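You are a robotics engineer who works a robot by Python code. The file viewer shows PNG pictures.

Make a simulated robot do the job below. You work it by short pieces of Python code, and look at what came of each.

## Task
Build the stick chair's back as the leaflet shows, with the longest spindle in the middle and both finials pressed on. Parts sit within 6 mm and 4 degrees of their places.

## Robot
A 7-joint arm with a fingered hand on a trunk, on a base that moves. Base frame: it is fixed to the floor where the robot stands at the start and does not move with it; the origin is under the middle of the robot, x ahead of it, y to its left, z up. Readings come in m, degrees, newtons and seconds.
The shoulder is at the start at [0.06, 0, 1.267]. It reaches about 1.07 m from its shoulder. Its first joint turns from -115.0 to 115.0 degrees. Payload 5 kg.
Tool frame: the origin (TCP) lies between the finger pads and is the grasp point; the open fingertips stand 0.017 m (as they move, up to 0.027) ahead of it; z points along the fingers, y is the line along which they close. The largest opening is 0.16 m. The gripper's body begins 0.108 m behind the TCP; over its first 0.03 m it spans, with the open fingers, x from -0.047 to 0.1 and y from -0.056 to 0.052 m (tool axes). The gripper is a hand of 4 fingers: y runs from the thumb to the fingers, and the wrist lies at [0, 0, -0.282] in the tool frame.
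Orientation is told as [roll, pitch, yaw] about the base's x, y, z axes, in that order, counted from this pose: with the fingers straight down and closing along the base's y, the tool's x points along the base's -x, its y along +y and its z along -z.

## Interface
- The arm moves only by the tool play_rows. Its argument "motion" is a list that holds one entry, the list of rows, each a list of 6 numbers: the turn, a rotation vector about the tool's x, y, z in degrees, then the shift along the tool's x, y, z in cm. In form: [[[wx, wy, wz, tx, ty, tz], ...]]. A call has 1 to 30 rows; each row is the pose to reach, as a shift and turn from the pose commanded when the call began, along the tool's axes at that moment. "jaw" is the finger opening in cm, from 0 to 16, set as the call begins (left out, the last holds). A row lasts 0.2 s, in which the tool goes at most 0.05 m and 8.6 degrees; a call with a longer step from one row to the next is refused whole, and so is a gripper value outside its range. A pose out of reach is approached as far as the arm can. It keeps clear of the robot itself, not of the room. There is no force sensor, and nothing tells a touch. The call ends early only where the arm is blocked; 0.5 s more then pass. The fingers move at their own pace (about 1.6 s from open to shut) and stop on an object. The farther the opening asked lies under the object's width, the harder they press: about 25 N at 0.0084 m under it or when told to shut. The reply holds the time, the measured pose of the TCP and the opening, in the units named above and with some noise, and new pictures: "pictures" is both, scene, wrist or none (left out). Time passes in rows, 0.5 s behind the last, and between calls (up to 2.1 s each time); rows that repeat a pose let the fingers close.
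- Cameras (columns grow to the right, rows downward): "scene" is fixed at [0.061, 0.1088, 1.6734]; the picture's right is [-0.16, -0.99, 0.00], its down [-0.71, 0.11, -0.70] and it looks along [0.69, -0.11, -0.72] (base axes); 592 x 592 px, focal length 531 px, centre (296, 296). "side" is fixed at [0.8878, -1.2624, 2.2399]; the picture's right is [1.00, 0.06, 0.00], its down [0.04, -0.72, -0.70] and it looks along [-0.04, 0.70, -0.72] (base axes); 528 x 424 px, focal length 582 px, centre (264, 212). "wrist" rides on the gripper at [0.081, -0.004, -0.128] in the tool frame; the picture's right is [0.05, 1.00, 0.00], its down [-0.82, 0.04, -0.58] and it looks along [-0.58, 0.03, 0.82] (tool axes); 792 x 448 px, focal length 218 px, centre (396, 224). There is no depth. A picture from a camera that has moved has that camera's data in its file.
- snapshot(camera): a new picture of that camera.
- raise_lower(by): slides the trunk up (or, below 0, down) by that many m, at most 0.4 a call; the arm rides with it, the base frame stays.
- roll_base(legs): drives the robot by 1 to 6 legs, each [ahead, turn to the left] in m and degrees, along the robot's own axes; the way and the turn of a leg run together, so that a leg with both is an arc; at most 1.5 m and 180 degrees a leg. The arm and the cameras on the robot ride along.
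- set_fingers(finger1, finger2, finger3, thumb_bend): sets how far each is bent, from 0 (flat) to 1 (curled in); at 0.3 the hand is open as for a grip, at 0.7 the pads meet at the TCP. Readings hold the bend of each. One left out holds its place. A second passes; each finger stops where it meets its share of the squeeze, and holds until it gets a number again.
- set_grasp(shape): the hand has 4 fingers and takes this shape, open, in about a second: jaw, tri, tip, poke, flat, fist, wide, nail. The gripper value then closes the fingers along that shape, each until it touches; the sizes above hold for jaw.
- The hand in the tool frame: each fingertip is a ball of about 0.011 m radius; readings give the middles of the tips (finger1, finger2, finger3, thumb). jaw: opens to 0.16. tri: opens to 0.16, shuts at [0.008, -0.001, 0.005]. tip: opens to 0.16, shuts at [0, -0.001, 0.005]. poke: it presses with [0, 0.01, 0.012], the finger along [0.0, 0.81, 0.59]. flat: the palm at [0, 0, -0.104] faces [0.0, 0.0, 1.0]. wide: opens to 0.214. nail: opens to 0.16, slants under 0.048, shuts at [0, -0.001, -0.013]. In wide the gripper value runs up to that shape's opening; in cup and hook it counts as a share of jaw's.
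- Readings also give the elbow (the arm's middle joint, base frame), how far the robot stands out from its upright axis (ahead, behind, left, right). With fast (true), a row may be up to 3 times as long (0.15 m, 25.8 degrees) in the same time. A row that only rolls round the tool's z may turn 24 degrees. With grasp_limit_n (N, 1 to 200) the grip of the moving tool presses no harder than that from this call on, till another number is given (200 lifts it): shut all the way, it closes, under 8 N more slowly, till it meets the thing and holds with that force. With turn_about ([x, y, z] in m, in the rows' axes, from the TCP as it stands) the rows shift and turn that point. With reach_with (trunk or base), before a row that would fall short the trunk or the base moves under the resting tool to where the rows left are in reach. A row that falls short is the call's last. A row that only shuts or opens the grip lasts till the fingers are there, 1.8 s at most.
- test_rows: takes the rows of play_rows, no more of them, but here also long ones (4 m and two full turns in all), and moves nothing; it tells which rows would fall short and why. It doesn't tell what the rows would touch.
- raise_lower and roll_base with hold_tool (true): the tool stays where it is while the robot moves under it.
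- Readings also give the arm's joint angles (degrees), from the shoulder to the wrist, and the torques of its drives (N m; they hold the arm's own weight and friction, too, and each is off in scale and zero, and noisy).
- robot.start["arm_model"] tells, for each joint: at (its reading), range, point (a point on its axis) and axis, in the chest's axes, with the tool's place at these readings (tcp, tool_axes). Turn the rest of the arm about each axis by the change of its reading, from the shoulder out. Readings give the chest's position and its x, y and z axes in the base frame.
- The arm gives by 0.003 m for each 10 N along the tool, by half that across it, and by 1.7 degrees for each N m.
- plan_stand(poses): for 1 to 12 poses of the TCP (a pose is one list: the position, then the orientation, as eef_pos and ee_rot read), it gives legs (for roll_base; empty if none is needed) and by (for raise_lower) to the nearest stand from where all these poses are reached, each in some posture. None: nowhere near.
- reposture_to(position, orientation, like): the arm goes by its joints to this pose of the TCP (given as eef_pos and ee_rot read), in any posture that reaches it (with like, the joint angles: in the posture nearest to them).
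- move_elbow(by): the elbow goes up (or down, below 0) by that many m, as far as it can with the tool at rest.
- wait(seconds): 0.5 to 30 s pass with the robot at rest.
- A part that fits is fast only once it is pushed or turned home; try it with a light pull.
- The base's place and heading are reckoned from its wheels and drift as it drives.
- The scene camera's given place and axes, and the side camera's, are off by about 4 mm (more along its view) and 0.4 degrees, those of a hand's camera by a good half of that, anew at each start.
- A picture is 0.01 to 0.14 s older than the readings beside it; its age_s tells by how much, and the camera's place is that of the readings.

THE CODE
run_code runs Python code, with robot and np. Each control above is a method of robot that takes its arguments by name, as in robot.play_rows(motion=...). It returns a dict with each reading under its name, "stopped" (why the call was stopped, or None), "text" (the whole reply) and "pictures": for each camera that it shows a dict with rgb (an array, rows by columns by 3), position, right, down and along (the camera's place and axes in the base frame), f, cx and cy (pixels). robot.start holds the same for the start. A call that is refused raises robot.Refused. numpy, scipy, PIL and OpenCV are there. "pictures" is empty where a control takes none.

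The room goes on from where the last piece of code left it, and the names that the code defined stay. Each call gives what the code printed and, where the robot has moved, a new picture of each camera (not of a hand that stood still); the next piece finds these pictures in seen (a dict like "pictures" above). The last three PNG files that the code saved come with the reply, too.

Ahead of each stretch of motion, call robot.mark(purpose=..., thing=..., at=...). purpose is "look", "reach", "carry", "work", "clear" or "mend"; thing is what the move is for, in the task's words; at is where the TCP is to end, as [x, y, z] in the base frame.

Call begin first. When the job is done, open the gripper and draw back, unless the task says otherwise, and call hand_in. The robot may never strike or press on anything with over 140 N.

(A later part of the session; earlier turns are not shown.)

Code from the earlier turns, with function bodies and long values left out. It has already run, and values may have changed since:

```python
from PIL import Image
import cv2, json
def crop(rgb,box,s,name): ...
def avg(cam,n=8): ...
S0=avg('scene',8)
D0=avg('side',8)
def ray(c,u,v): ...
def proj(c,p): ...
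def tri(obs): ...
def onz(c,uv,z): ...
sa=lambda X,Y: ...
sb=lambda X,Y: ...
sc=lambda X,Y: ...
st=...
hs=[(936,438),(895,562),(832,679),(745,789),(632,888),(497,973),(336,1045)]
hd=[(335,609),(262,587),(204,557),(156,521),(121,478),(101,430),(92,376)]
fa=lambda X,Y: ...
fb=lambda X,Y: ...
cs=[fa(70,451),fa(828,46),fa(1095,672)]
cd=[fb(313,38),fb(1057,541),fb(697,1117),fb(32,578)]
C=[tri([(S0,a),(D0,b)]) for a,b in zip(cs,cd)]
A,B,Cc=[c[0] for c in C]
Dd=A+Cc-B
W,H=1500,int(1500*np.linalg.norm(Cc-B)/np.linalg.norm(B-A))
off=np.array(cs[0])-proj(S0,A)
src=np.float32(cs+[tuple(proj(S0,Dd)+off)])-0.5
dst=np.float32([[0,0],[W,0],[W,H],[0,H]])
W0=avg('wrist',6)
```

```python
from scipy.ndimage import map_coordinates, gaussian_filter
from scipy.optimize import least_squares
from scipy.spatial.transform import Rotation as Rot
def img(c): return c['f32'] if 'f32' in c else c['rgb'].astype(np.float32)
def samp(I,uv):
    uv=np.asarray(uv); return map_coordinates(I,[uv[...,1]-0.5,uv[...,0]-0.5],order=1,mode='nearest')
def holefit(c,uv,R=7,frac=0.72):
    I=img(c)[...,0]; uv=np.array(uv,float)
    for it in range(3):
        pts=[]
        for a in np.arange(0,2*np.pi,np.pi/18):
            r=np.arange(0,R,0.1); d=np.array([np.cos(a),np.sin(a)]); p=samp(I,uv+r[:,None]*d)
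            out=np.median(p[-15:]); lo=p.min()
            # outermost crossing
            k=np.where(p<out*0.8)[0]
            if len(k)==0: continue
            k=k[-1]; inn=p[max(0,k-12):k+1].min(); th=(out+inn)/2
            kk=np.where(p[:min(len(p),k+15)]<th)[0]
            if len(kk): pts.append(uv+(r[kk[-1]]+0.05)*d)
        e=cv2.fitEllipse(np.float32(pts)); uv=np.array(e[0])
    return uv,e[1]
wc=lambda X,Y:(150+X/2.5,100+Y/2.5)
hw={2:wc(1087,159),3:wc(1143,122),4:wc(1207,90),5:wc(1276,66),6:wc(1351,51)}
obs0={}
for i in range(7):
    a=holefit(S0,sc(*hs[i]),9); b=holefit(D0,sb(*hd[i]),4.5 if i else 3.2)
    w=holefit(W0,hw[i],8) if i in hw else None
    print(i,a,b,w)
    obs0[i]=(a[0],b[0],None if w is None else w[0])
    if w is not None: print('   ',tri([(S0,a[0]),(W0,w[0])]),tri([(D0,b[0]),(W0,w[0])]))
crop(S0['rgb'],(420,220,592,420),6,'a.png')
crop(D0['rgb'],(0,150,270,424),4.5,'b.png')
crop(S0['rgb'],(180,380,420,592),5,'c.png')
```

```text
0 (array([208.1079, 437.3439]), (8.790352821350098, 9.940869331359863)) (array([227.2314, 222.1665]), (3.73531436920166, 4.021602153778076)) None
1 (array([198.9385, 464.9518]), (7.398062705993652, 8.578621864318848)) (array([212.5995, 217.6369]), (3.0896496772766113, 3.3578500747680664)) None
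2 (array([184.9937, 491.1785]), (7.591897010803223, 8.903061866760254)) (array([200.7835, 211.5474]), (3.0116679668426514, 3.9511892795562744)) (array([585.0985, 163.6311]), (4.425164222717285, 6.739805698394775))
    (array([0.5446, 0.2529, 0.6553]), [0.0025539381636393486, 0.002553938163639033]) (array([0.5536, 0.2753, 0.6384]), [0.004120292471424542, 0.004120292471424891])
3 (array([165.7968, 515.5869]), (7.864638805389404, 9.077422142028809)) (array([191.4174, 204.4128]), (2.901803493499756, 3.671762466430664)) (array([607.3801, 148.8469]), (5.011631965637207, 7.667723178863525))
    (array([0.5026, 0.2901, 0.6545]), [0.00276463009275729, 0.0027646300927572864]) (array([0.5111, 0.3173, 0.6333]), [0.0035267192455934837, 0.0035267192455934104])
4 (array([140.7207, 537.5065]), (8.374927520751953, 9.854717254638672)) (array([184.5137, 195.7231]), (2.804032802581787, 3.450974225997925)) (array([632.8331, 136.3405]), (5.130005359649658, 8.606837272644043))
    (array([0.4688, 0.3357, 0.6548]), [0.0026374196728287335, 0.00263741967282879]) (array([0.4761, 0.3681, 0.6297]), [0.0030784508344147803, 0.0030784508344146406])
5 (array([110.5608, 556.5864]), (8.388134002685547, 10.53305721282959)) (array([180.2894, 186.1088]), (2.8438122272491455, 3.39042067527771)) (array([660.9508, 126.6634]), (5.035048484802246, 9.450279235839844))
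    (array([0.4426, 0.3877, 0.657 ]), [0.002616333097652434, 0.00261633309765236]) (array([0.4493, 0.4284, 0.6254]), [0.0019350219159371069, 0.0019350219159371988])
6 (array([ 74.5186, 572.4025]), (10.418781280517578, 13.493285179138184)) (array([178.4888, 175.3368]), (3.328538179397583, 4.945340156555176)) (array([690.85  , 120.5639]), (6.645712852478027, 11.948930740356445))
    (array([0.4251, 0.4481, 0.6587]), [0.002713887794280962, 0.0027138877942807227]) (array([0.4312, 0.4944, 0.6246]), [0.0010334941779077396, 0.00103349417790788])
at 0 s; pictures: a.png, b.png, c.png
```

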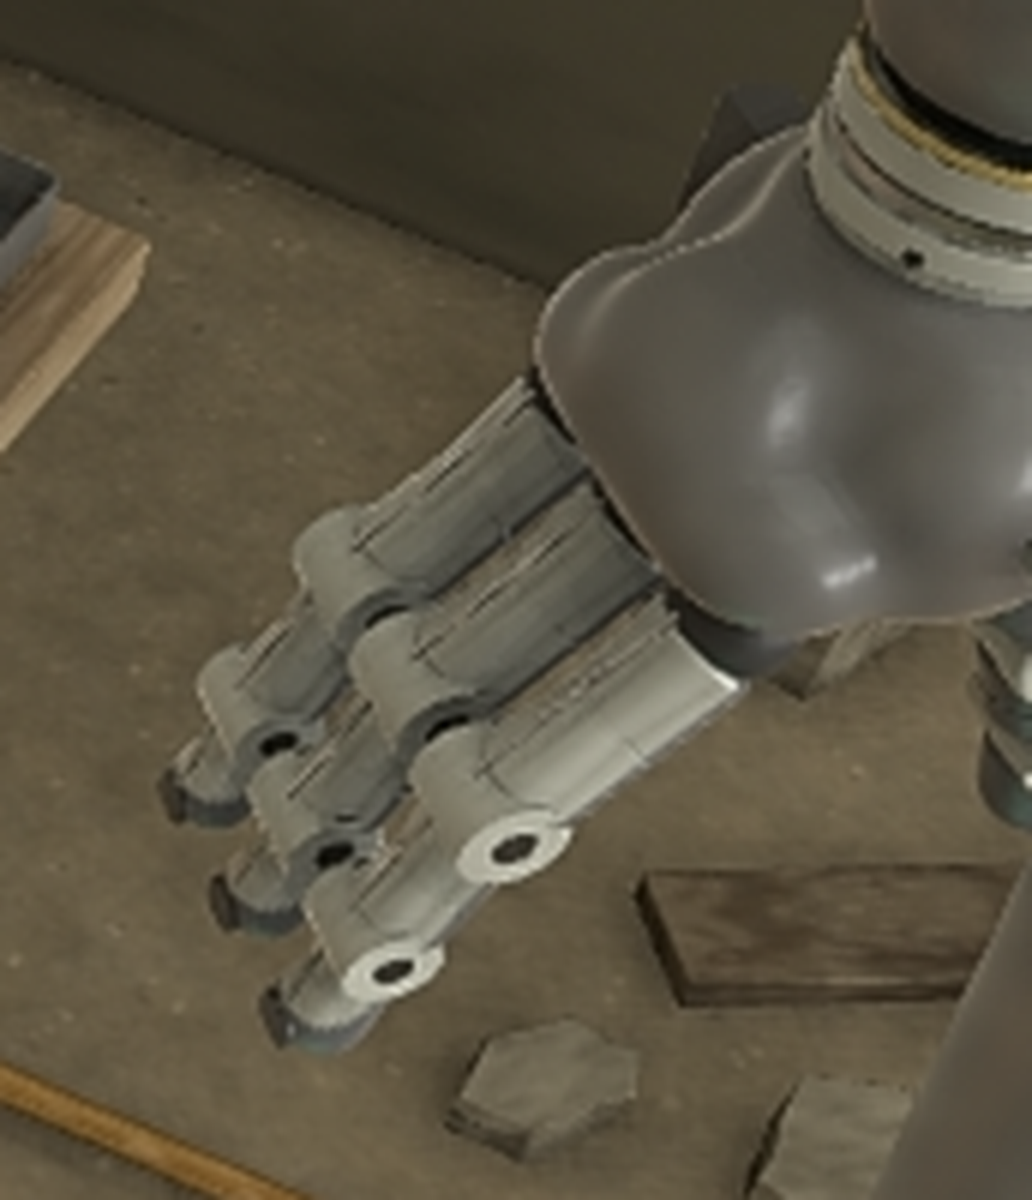

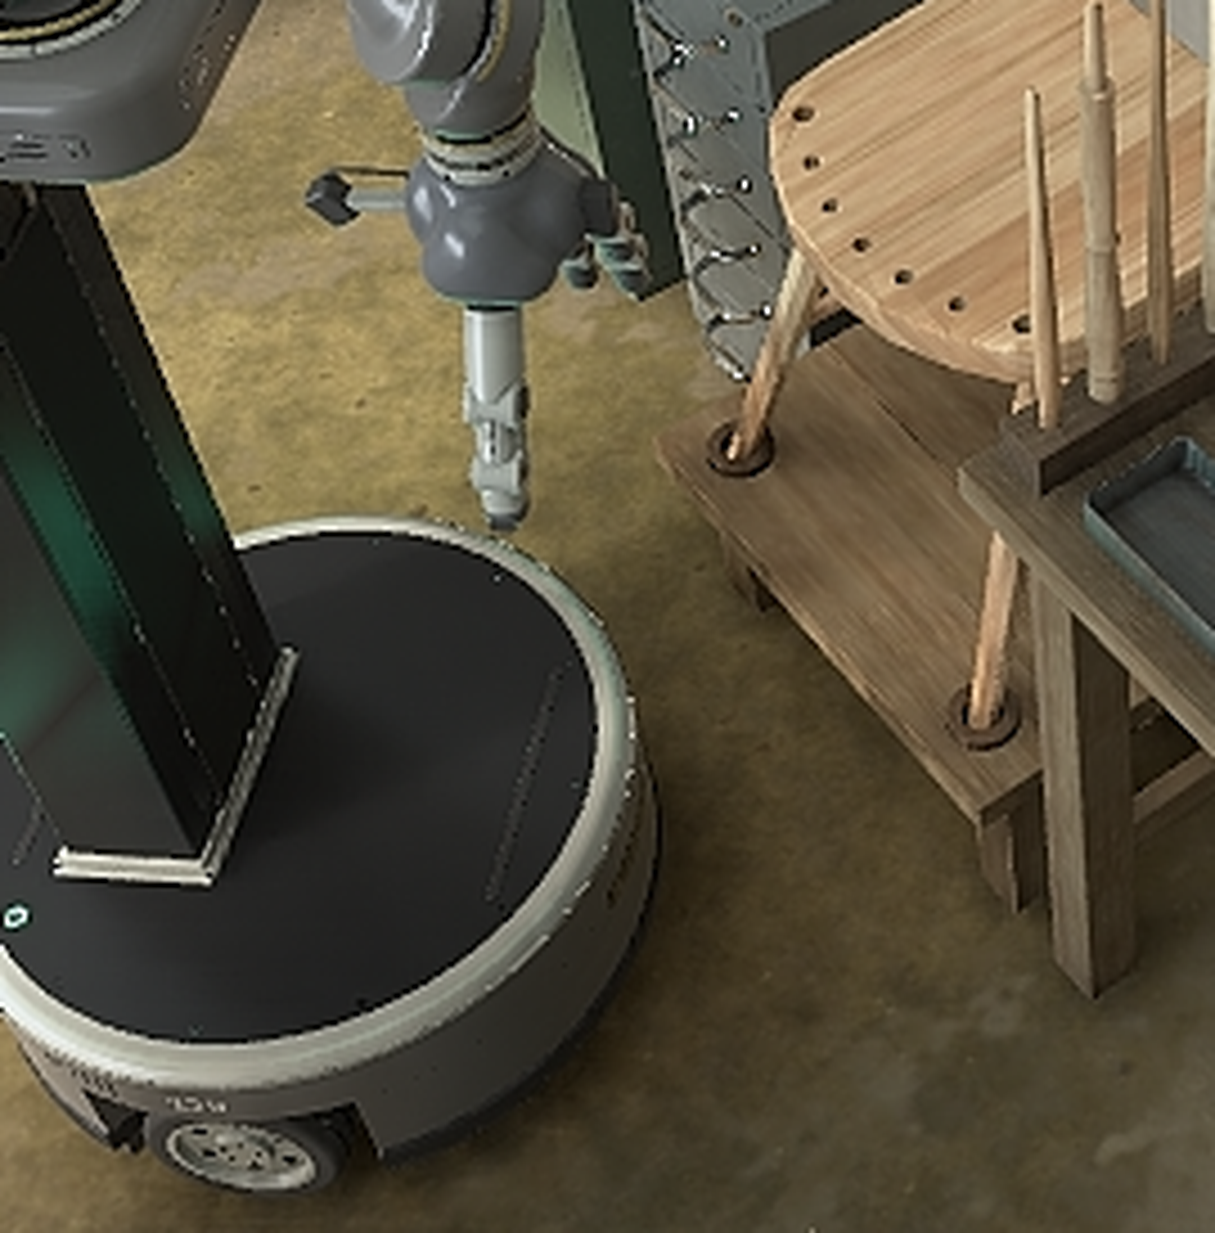

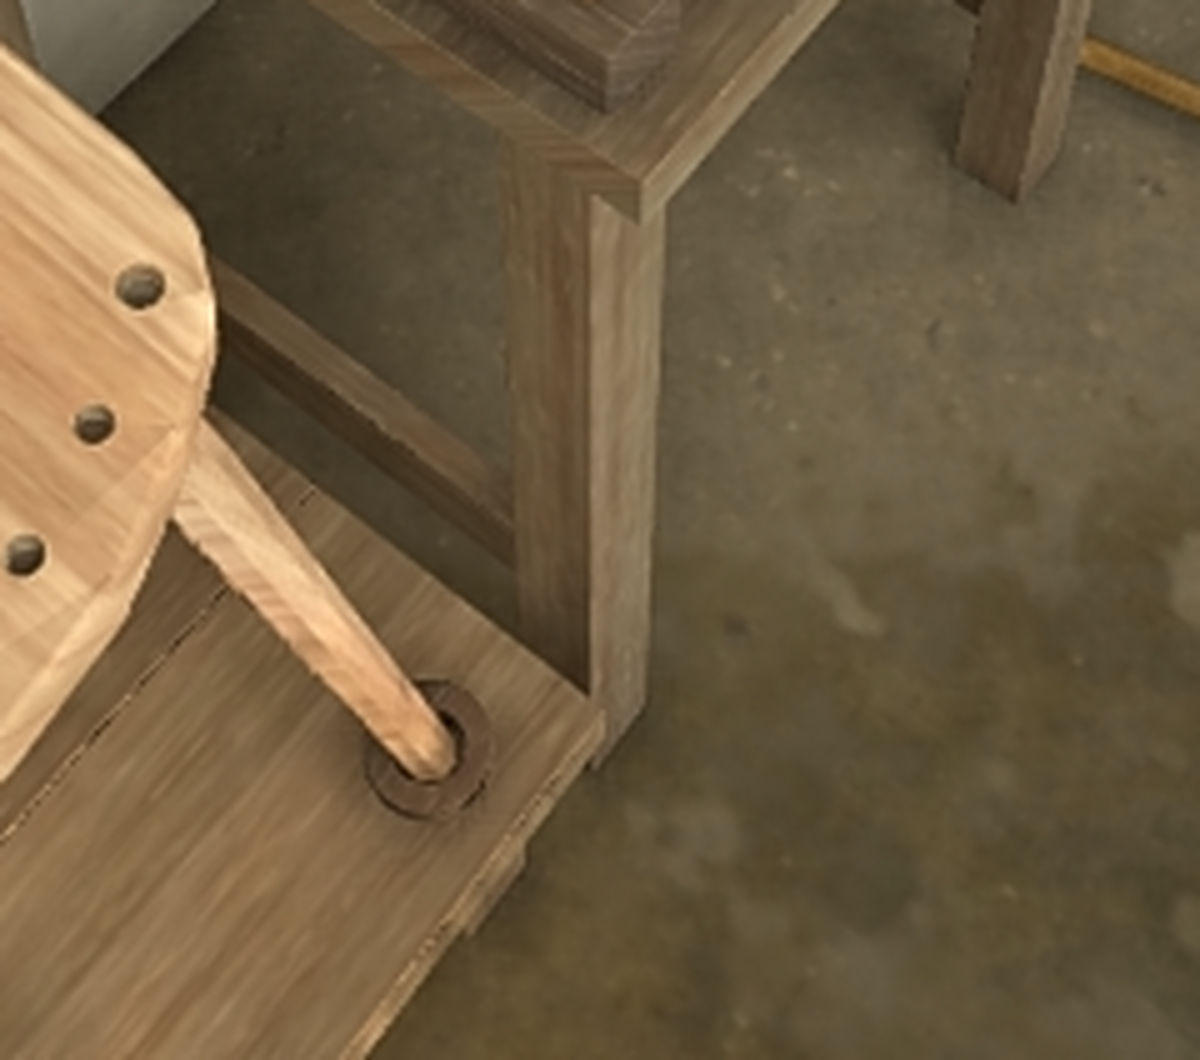

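```python
ang=np.radians(42.3); nv=np.array([np.cos(ang),np.sin(ang),0]); tv=np.array([np.sin(ang),-np.cos(ang),0]); zv=np.array([0,0,1.])
nt=lambda p:np.array([p@nv,p@tv,p[2]])
fromnt=lambda n,t,z:n*nv+t*tv+z*zv
s3=lambda X,Y:(180+X/5,380+Y/5); d3=lambda X,Y:(X/4.5,150+Y/4.5)
for nm,a,b in [('plat',s3(604,712),d3(982,812)),('table',s3(642,180),d3(960,470)),('table2',(445,260.5),(339,381))]:
    p,e=tri([(S0,a),(D0,b)]);print(nm,p,nt(p),e)
print('plat2',nt(onz(D0,d3(655,440),0.2)))
for z in (0.25,0.3,0.35):
    Q=np.array([onz(D0,d3(*u),z) for u in [(380,517),(560,580),(632,740),(560,915),(380,1050),(150,1085),(20,1010)]])
    r=least_squares(lambda x:np.hypot(Q[:,0]-x[0],Q[:,1]-x[1])-x[2],[0,0,.3]); print(z,r.x,r.fun)
print('base floor edge',onz(D0,d3(660,820),0.05),onz(D0,d3(600,1010),0.05),onz(D0,d3(390,1165),0.05))
AM=robot.start['arm_model']
q0=np.array(AM['at']);PT=np.array(AM['point']);AX=np.array(AM['axis']);AX/=np.linalg.norm(AX,axis=1)[:,None]
TA=np.array(AM['tool_axes']).T; RNG=np.array(AM['range'])
def fk(q):
    R=np.eye(3);t=np.zeros(3);pts=[]
    for i in range(7):
        pts.append(R@PT[i]+t)
        Ri=Rot.from_rotvec(AX[i]*np.radians(q[i]-q0[i])).as_matrix()
        t=t+R@(PT[i]-Ri@PT[i]);R=R@Ri
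    return R@np.array(AM['tcp'])+t,R@TA,np.array(pts)
p,R,pts=fk(q0); print(np.linalg.norm(pts[3]-pts[1]),np.linalg.norm(pts[5]-pts[3]),np.linalg.norm(p-pts[5]))
print(fk([0,90,0,2,0,0,0]))
for c,nm in [(np.array([0.94,0.222,1.09]),'S2')]:
    print(robot.plan_stand(poses=[[0.94,0.222,1.09,0,0,42],[0.94,0.222,1.16,0,0,42],[0.43,0.45,1.0,0,0,42],[1.16,-0.246,0.76,0,0,42]]))
```

```text
plat [0.6187 0.0127 0.2222] [0.4662 0.407  0.2222] [0.010875345873956369, 0.010875345873956865]
table [ 0.6361 -0.0054  0.7221] [0.4668 0.4321 0.7221] [0.006978351846251962, 0.006978351846252084]
table2 [ 1.0463 -0.4495  0.7224] [0.4714 1.0367 0.7224] [0.00786733231652369, 0.007867332316523505]
plat2 [ 0.4842 -0.1768  0.2   ]
0.25 [0.016  0.0043 0.2954] [ 0.0014 -0.0002 -0.0003 -0.0022  0.0006  0.0058 -0.005 ]
0.3 [ 0.038  -0.0275  0.288 ] [ 0.0014 -0.0002 -0.0003 -0.0022  0.0006  0.0056 -0.0049]
0.35 [ 0.0599 -0.0593  0.2806] [ 0.0013 -0.0002 -0.0003 -0.0021  0.0006  0.0055 -0.0048]
base floor edge [0.2937 0.1027 0.05  ] [ 0.2791 -0.1009  0.05  ] [ 0.1274 -0.2594  0.05  ]
0.38888369726693356 0.3951288524013401 0.2817
(array([ 1.1226, -0.0001, -0.0235]), array([[ 0.0001,  0.0349,  0.9994],
       [ 1.    , -0.0001, -0.0001],
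       [ 0.0001,  0.9994, -0.0349]]), array([[ 0.06  ,  0.    , -0.0999],
       [ 0.0599, -0.0001,  0.0001],
       [ 0.176 ,  0.    ,  0.0001],
       [ 0.4468, -0.    , -0.0394],
       [ 0.5739, -0.0001, -0.0044],
       [ 0.8411, -0.0001, -0.0136],
       [ 0.911 , -0.0001, -0.016 ]]))
{'stopped': None, 'text': 'legs: [[0.0, -33.7], [0.5408, 0.0], [0.0, 48.7]]\nby: 0.0', 'legs': [[0.0, -33.7], [0.5408, 0.0], [0.0, 48.7]], 'by': 0.0, 'pictures': {}}
at 0 s; pictures: scene, wrist, side
```

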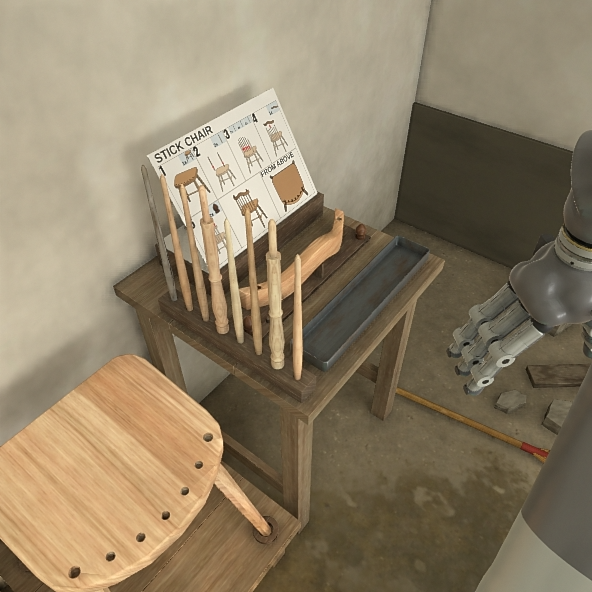

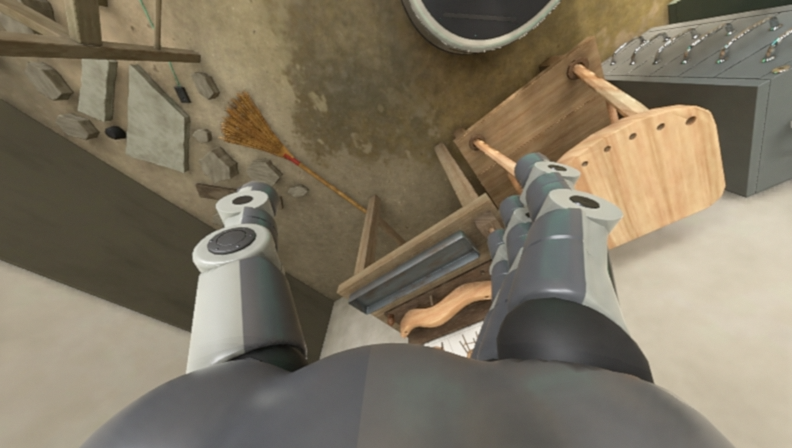

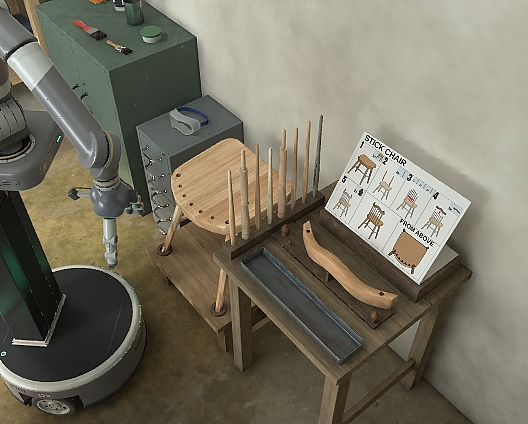

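```python
def Rtool(yaw,pitch=0,roll=0):
    return Rot.from_euler('xyz',[roll,pitch,yaw],degrees=True).as_matrix()@np.diag([-1.,1,-1])
def ik(p,R,qs,w3=1e-3):
    def f(q):
        pp,RR,_=fk(q); return np.r_[pp-p,0.3*Rot.from_matrix(RR@R.T).as_rotvec(),w3*np.radians(q[2])]
    r=least_squares(f,np.clip(qs,RNG[:,0]+1,RNG[:,1]-1),bounds=(RNG[:,0],RNG[:,1]));return r.x,np.linalg.norm(r.fun[:6])
def segd(a,b,c,d):
    s=np.linspace(0,1,40)[:,None];A=a+(b-a)*s;B=c+(d-c)*s
    return np.min(np.linalg.norm(A[:,None]-B[None],axis=2))
H0=[np.array(h) for h in [(0.652,0.201,0.655),(0.594,0.223,0.655),(0.5446,0.2529,0.655),(0.5026,0.2901,0.655),(0.4688,0.3357,0.655),(0.4426,0.3877,0.655),(0.4251,0.4481,0.655)]]
for (n,t,h) in [(0.11,0.46,70),(0.11,0.46,60),(0.11,0.42,70),(0.11,0.46,80)]:
    b=fromnt(n,t,0);Rb=Rot.from_euler('z',h,degrees=True).as_matrix();print('---',n,t,h,b)
    cam=dict(S0);cam['position']=b+Rb@S0['position']
    for k in('right','down','along'):cam[k]=Rb@S0[k]
    ch=b+[0,0,1.267]
    for nm,p,yaw,look in [('P2',(0.745,0.04,1.09),42,(0.745,0.04,0.77)),('S2',(0.94,0.222,1.16),42,(0.94,0.222,1.12)),('h0',H0[0]+[0,0,.37],42,H0[0]),('h0',H0[0]+[0,0,.37],132,H0[0]),('h3',H0[3]+[0,0,.37],132,H0[3]),('h3',H0[3]+[0,0,.37],-48,H0[3]),('h6',H0[6]+[0,0,.37],42,H0[6]),('h5',H0[5]+[0,0,.37],132,H0[5]),('rail',(1.03,-0.1,0.82),42,(1.03,-0.1,0.82)),('fin',(1.16,-0.246,0.76),42,(1.16,-0.246,0.76))]:
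        q,e=ik(Rb.T@(np.array(p)-ch),Rb.T@Rtool(yaw),q0);pp,RR,pts=fk(q);pw=pts@Rb.T+ch
        L=np.array(look)
        print(nm,yaw,np.round(q),round(e,3),proj(cam,L).round(),proj(cam,np.array(p)).round(),'occl',round(min(segd(cam['position'],L,pw[1],pw[3]),segd(cam['position'],L,pw[3],pw[5])),3))
for nm,uv in [('broomtip',(400,392)),('broomred',(535,452)),('stone',(510,402))]: print(nm,onz(S0,uv,0.02))
for nm,uv in [('broomhead',(245,92)),('horse',(198,58)),('stone',(205,85)),('cable',(180,92)),('horse2',(160,48))]: print(nm,onz(W0,uv,0.02))
```

```text
--- 0.11 0.46 70 [ 0.3909 -0.2662  0.    ]
P2 42 [  33.   13.   -0.  125.  -13.   49. -108.] 0.0 [455. 493.] [507. 388.] occl 0.068
S2 42 [  31.   44.    0.   64.  -25.   87. -118.] 0.0 [520. 245.] [527. 225.] occl 0.058
h0 42 [ 10.  26.   0. 116. -11.  43. -84.] 0.0 [354. 472.] [373. 360.] occl 0.081
h0 132 [  12.   26.    2.  117.  -13.   43. -172.] 0.0 [354. 472.] [373. 360.] occl 0.084
h3 132 [ -10.   30.    0.  110.  -12.   46. -154.] 0.0 [268. 469.] [259. 358.] occl 0.083
h3 -48 [-10.  30.  -0. 110. -12.  46.  26.] 0.0 [268. 469.] [259. 358.] occl 0.083
h6 42 [-19.  48.   0.  77. -18.  65. -61.] 0.0 [203. 426.] [175. 309.] occl 0.076
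h5 132 [ -17.   40.    0.   92.  -15.   56. -150.] 0.0 [221. 444.] [198. 330.] occl 0.08
rail 42 [  60.   65.   -0.   80.  -11.   42. -133.] 0.0 [646. 471.] [646. 471.] occl 0.036
fin 42 [  73.   98.    0.   18.  -21.   76. -156.] 0.0 [756. 523.] [756. 523.] occl 0.016
--- 0.11 0.46 60 [ 0.3909 -0.2662  0.    ]
P2 42 [  22.   12.    0.  126.  -13.   49. -107.] 0.0 [408. 482.] [444. 375.] occl 0.078
S2 42 [  20.   43.    0.   65.  -25.   86. -117.] 0.0 [438. 232.] [443. 212.] occl 0.064
h0 42 [ -1.  26.   0. 117. -11.  43. -82.] 0.0 [308. 475.] [312. 365.] occl 0.084
h0 132 [  -1.   26.    0.  117.  -11.   43. -172.] 0.0 [308. 475.] [312. 365.] occl 0.084
h3 132 [ -21.   30.    0.  110.  -12.   47. -153.] 0.0 [221. 488.] [196. 378.] occl 0.081
h3 -48 [-21.  30.  -0. 110. -12.  47.  27.] 0.0 [221. 488.] [196. 378.] occl 0.081
h6 42 [-30.  48.   0.  76. -18.  65. -60.] 0.0 [148. 453.] [100. 340.] occl 0.07
h5 132 [ -28.   40.    0.   91.  -15.   57. -149.] 0.0 [170. 470.] [128. 358.] occl 0.074
rail 42 [  49.   64.   -0.   82.  -10.   40. -132.] 0.0 [578. 431.] [578. 431.] occl 0.045
fin 42 [  62.   92.    0.   30.  -19.   68. -153.] 0.0 [677. 463.] [677. 463.] occl 0.027
--- 0.11 0.42 70 [ 0.364  -0.2366  0.    ]
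P2 42 [  39.   13.   -0.  124.  -13.   50. -114.] 0.0 [478. 500.] [539. 396.] occl 0.064
S2 42 [  34.   44.    0.   63.  -25.   87. -122.] 0.0 [546. 250.] [555. 230.] occl 0.056
h0 42 [ 15.  25.   0. 118. -11.  42. -88.] 0.0 [373. 478.] [399. 367.] occl 0.079
h0 132 [  23.   26.   10.  118.  -18.   42. -172.] 0.0 [373. 478.] [399. 367.] occl 0.089
h3 132 [  -6.   27.    0.  115.  -11.   44. -158.] 0.0 [287. 475.] [283. 364.] occl 0.084
h3 -48 [ -6.  27.  -0. 115. -11.  44.  22.] 0.0 [287. 475.] [283. 364.] occl 0.084
h6 42 [-16.  44.   0.  84. -16.  61. -62.] 0.0 [220. 431.] [196. 315.] occl 0.078
h5 132 [ -14.   37.    0.   98.  -14.   53. -152.] 0.0 [239. 450.] [221. 336.] occl 0.081
rail 42 [  63.   67.    0.   74.  -12.   46. -137.] 0.0 [672. 478.] [672. 478.] occl 0.031
fin 42 [  75.  101.    4.   12.  -26.   77. -158.] 0.02 [783. 531.] [783. 531.] occl 0.014
--- 0.11 0.46 80 [ 0.3909 -0.2662  0.    ]
P2 42 [  44.   13.   -0.  124.  -13.   50. -109.] 0.0 [503. 513.] [573. 411.] occl 0.058
S2 42 [  41.   45.   -0.   62.  -26.   88. -119.] 0.0 [606. 267.] [617. 247.] occl 0.051
h0 42 [ 22.  27.  -0. 116. -11.  43. -85.] 0.0 [400. 475.] [435. 364.] occl 0.076
h0 132 [  25.   27.    5.  116.  -15.   43. -172.] 0.0 [400. 475.] [435. 364.] occl 0.08
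h3 132 [   1.   30.    0.  111.  -12.   46. -156.] 0.0 [315. 459.] [321. 346.] occl 0.084
h3 -48 [  2.  30.  -0. 111. -12.  46.  24.] 0.0 [315. 459.] [321. 346.] occl 0.084
h6 42 [ -8.  47.   0.  78. -17.  64. -62.] 0.0 [257. 407.] [246. 290.] occl 0.081
h5 132 [  -6.   40.    0.   92.  -15.   56. -151.] 0.0 [273. 428.] [266. 312.] occl 0.081
rail 42 [  70.   66.    0.   77.  -11.   43. -134.] 0.0 [718. 525.] [718. 525.] occl 0.025
fin 42 [  83.  101.    1.   12.  -24.   79. -157.] 0.006 [841. 603.] [841. 603.] occl 0.008
broomtip [ 1.0945 -0.4476  0.02  ]
broomred [ 0.7899 -0.8268  0.02  ]
stone [ 0.989  -0.8295  0.02  ]
broomhead [ 0.4879 -0.9959  0.02  ]
horse [ 0.3662 -1.1599  0.02  ]
stone [ 0.4687 -1.1749  0.02  ]
cable [ 0.504  -1.3078  0.02  ]
horse2 [ 0.3392 -1.3092  0.02  ]
at 0 s; pictures: none, as the robot has not moved
```

```python
for i in range(5):
    r=robot.snapshot(camera='wrist');p=r['pictures']['wrist'];print(p['position'],p['right'],p['along'],list(r.keys()))
for i in range(2):
    p=robot.snapshot(camera='scene')['pictures']['scene'];print(p['position'],p['right'],p['along'])
import os;print(os.listdir('.'))
```

```text
[ 0.3639 -0.2762  1.24  ] [-0.0517  0.9987  0.0001] [ 0.5769  0.0301 -0.8162] ['stopped', 'text', 'taken', 'pictures']
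[ 0.3639 -0.2762  1.24  ] [-0.0517  0.9987  0.0001] [ 0.5769  0.0301 -0.8162] ['stopped', 'text', 'taken', 'pictures']
[ 0.3639 -0.2762  1.24  ] [-0.0517  0.9987  0.0001] [ 0.5769  0.0301 -0.8162] ['stopped', 'text', 'taken', 'pictures']
[ 0.3639 -0.2762  1.24  ] [-0.0517  0.9987  0.0001] [ 0.5769  0.0301 -0.8162] ['stopped', 'text', 'taken', 'pictures']
[ 0.3639 -0.2762  1.24  ] [-0.0517  0.9987  0.0001] [ 0.5769  0.0301 -0.8162] ['stopped', 'text', 'taken', 'pictures']
[0.061  0.1088 1.6734] [-0.16   -0.9871  0.    ] [ 0.687  -0.1114 -0.718 ]
[0.061  0.1088 1.6734] [-0.16   -0.9871  0.    ] [ 0.687  -0.1114 -0.718 ]
['now.json', '.link', '.new', 'a.png', '.mark', 'c.png', '.shown', 'printed.txt', 'pics', 'b.png']
at 0 s; pictures: none, as the robot has not moved
```

```python
from scipy.spatial.transform import Slerp
from scipy.ndimage import gaussian_filter1d
LOG=[]
Pc=np.array([0.4459,-0.2702,1.1110]);Rc=Rtool(0)
def show(r):
    print({k:r[k] for k in ('stopped','clock','eef_pos','ee_rot','opening','joint angles','chest position') if k in r})
def rows_for(poses):
    return [list(np.r_[np.degrees(Rot.from_matrix(Rc.T@R).as_rotvec()),100*Rc.T@(p-Pc)].round(4)) for p,R in poses]
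def plan(wps,v=0.04,w=7.0,rnd=0.02,nmin=2):
    # wps: list of (p,R); rounded polyline, eased in and out
    Ps=[Pc]+[np.array(p,float) for p,_ in wps];Rs=[Rc]
    for _,R in wps: Rs.append(Rs[-1] if R is None else R)
    d=[max(np.linalg.norm(Ps[i+1]-Ps[i])/v,np.degrees(Rot.from_matrix(Rs[i].T@Rs[i+1]).magnitude())/w,1e-4) for i in range(len(Ps)-1)]
    s=np.r_[0,np.cumsum(d)];L=s[-1];sl=Slerp(s,Rot.from_matrix(np.array(Rs)))
    u=np.linspace(0,L,2001);Pu=np.stack([np.interp(u,s,np.array(Ps)[:,k]) for k in range(3)],1)
    if len(wps)>1 and rnd>0:
        sg=rnd/v/(L/2000);m=min(2000,int(4*sg)+1)
        ext=np.r_[2*Pu[0]-Pu[m:0:-1],Pu,2*Pu[-1]-Pu[-2:-m-2:-1]];Pu=gaussian_filter1d(ext,sg,axis=0)[m:m+2001]
    n=max(nmin,int(np.ceil(L+1.5)));ramp=min(2.0,n/2)
    tt=np.linspace(0,n,1001);vel=np.minimum(1,np.minimum(tt,n-tt)/ramp);c=np.r_[0,np.cumsum((vel[1:]+vel[:-1])/2)];c=c/c[-1]*L
    ss=np.clip(np.interp(np.arange(1,n+1),tt,c),0,L)
    out=[(np.array([np.interp(x,u,Pu[:,k]) for k in range(3)]),sl(x).as_matrix()) for x in ss]
    out[-1]=(Ps[-1],Rs[-1]);return out
def play(poses,**kw):
    global Pc,Rc,last
    kw.setdefault('pictures','none')
    r=robot.play_rows(motion=[rows_for(poses)],**kw);last=r
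    Pc,Rc=poses[-1][0].copy(),poses[-1][1].copy()
    LOG.append((Pc.copy(),Rc.copy(),r));show(r)
    print('  cmd',Pc,'meas-cmd mm',np.round(1000*(np.array(r['eef_pos'])-Pc),1))
    if r['stopped']: print(r['text'])
    return r
def go(wps,v=0.04,w=7.0,rnd=0.02,nmin=2,hold=0,**kw):
    ps=plan(wps,v,w,rnd,nmin);return play(ps+[ps[-1]]*hold,**kw)
robot.mark(purpose='reach',thing='first post',at=[0.745,0.04,1.22])
r=robot.set_grasp(shape='tip');print(r['text'])
r=go([((0.43,-0.18,1.225),Rtool(-20))],jaw=6);print(r['text'])
W1=avg('wrist',4);S1=avg('scene',4);D1=avg('side',4)
print(W1['position'],S1['position'])
r=robot.roll_base(legs=[[0,-34.2],[0.473,0],[0,96.2]]);print(r['text'])
```

```text
clock: 0.9
eef_pos: [0.4462, -0.2698, 1.1103]
ee_rot: [0.0, 0.0, 0.1]
opening: 0.1598
shape: tip
bend: [0.06, 0.3, 0.06, 0.25]
fingertips: [[0.0299, 0.1175, -0.009], [-0.0001, 0.0899, 0.0068], [-0.0298, 0.1181, -0.0089], [-0.0004, -0.0927, 0.0041]]
joint angles: [37.4, 17.1, 2.8, 114.7, -16.0, 56.3, -139.1]
joint torques: [0.09, -18.35, 0.02, -10.46, -0.16, 0.17, -0.09]
elbow: [0.1824, -0.0928, 1.6224]
trunk travel left (down, up): [-0.876, 0.114]
robot x, y, heading: [0.0014, 0.0015, 0.2]
stands out: [0.513, 0.302, 0.345, 0.379]
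chest position: [-0.0002, -0.0006, 1.267]
chest axes: [[1.0, 0.0, -0.0001], [0.0, 1.0, 0.0001], [0.0001, -0.0001, 1.0]]
{'stopped': None, 'clock': 2.6, 'eef_pos': [0.4287, -0.1796, 1.2243], 'ee_rot': [0.0, 0.1, -19.9], 'opening': 0.0731, 'joint angles': [30.1, 0.7, 4.2, 116.8, -20.6, 73.7, -116.6], 'chest position': [-0.0003, -0.0005, 1.267]}
  cmd [ 0.43  -0.18   1.225] meas-cmd mm [-1.3  0.4 -0.7]
clock: 2.6
eef_pos: [0.4287, -0.1796, 1.2243]
ee_rot: [0.0, 0.1, -19.9]
opening: 0.0731
shape: tip
bend: [0.01, 0.54, 0.01, 0.49]
fingertips: [[0.0297, 0.125, -0.0141], [-0.0004, 0.0416, 0.0066], [-0.0301, 0.1246, -0.0154], [-0.0004, -0.0544, 0.005]]
joint angles: [30.1, 0.7, 4.2, 116.8, -20.6, 73.7, -116.6]
joint torques: [0.89, -13.05, -0.34, -12.22, 0.03, 0.18, -0.16]
elbow: [0.1006, -0.0202, 1.6544]
joints allow a turn about the tool's z of: [280.0, -50.0]
trunk travel left (down, up): [-0.876, 0.114]
robot x, y, heading: [0.0014, 0.0015, 0.2]
stands out: [0.515, 0.302, 0.345, 0.345]
chest position: [-0.0003, -0.0005, 1.267]
chest axes: [[1.0, 0.0, 0.0], [0.0, 1.0, 0.0], [0.0, 0.0, 1.0]]
[ 0.3519 -0.1581  1.3538] [0.061  0.1088 1.6734]
clock: 11.2
eef_pos: [0.7483, 0.0355, 1.2252]
ee_rot: [0.0, 0.1, 42.5]
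opening: 0.0597
shape: tip
bend: [0.01, 0.55, 0.01, 0.55]
fingertips: [[0.0297, 0.125, -0.0141], [-0.0004, 0.0403, 0.0065], [-0.0301, 0.1246, -0.0154], [-0.0002, -0.0427, 0.0029]]
joint angles: [30.0, 0.6, 4.2, 116.9, -20.6, 73.7, -116.4]
joint torques: [0.17, -13.06, -0.15, -11.74, 0.01, 0.15, -0.13]
elbow: [0.4541, -0.1845, 1.6532]
trunk travel left (down, up): [-0.876, 0.114]
robot x, y, heading: [0.3924, -0.2634, 62.5]
stands out: [0.515, 0.302, 0.345, 0.345]
chest position: [0.3909, -0.2613, 1.2673]
chest axes: [[0.4623, 0.8867, 0.0], [-0.8867, 0.4623, -0.0001], [0.0, 0.0001, 1.0]]
at 11 s; pictures: scene, wrist, side
```

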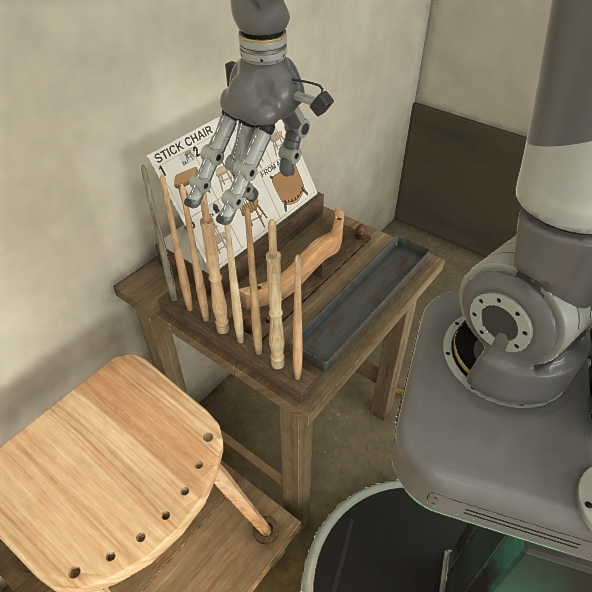

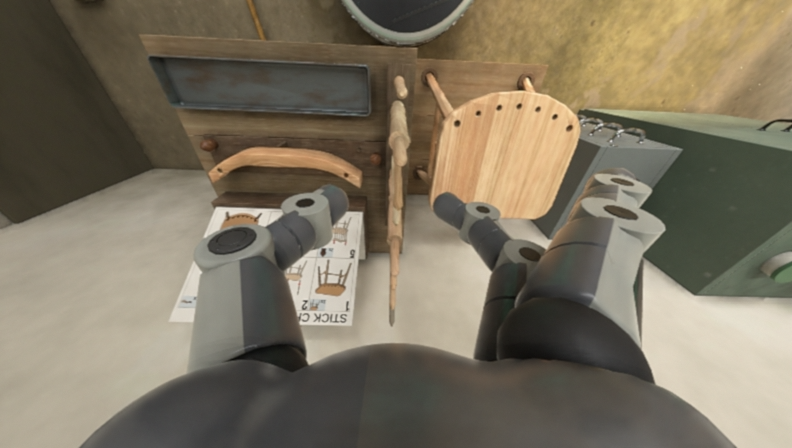

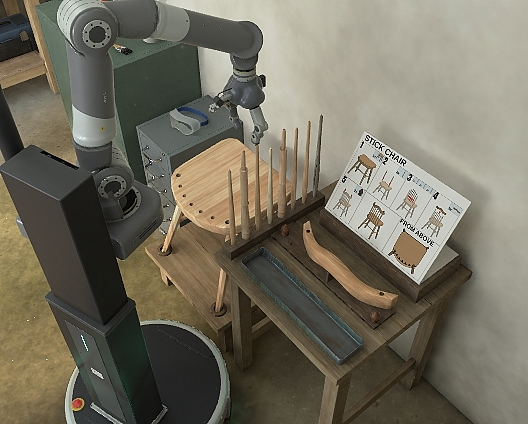

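```python
W2=avg('wrist',8);S2=avg('scene',8);D2=avg('side',8)
print({k:v for k,v in W2.items() if k not in('rgb','f32')},S2['position'],D2['position'])
crop(W2['rgb'],(340,50,600,230),6,'a.png')
crop(W2['rgb'],(130,20,430,335),4.5,'b.png')
crop(S2['rgb'],(170,30,350,250),6,'c.png')
```

```text
{'position': array([ 0.6919, -0.0229,  1.3544]), 'right': array([-0.7123,  0.7018, -0.0006]), 'down': array([0.5732, 0.5823, 0.5765]), 'along': array([ 0.4049,  0.4103, -0.8171]), 'f': 217.7, 'cx': 396.0, 'cy': 224.0, 'age_s': 0.043} [0.061  0.1088 1.6734] [ 0.8878 -1.2624  2.2399]
at 11 s; pictures: a.png, b.png, c.png
```

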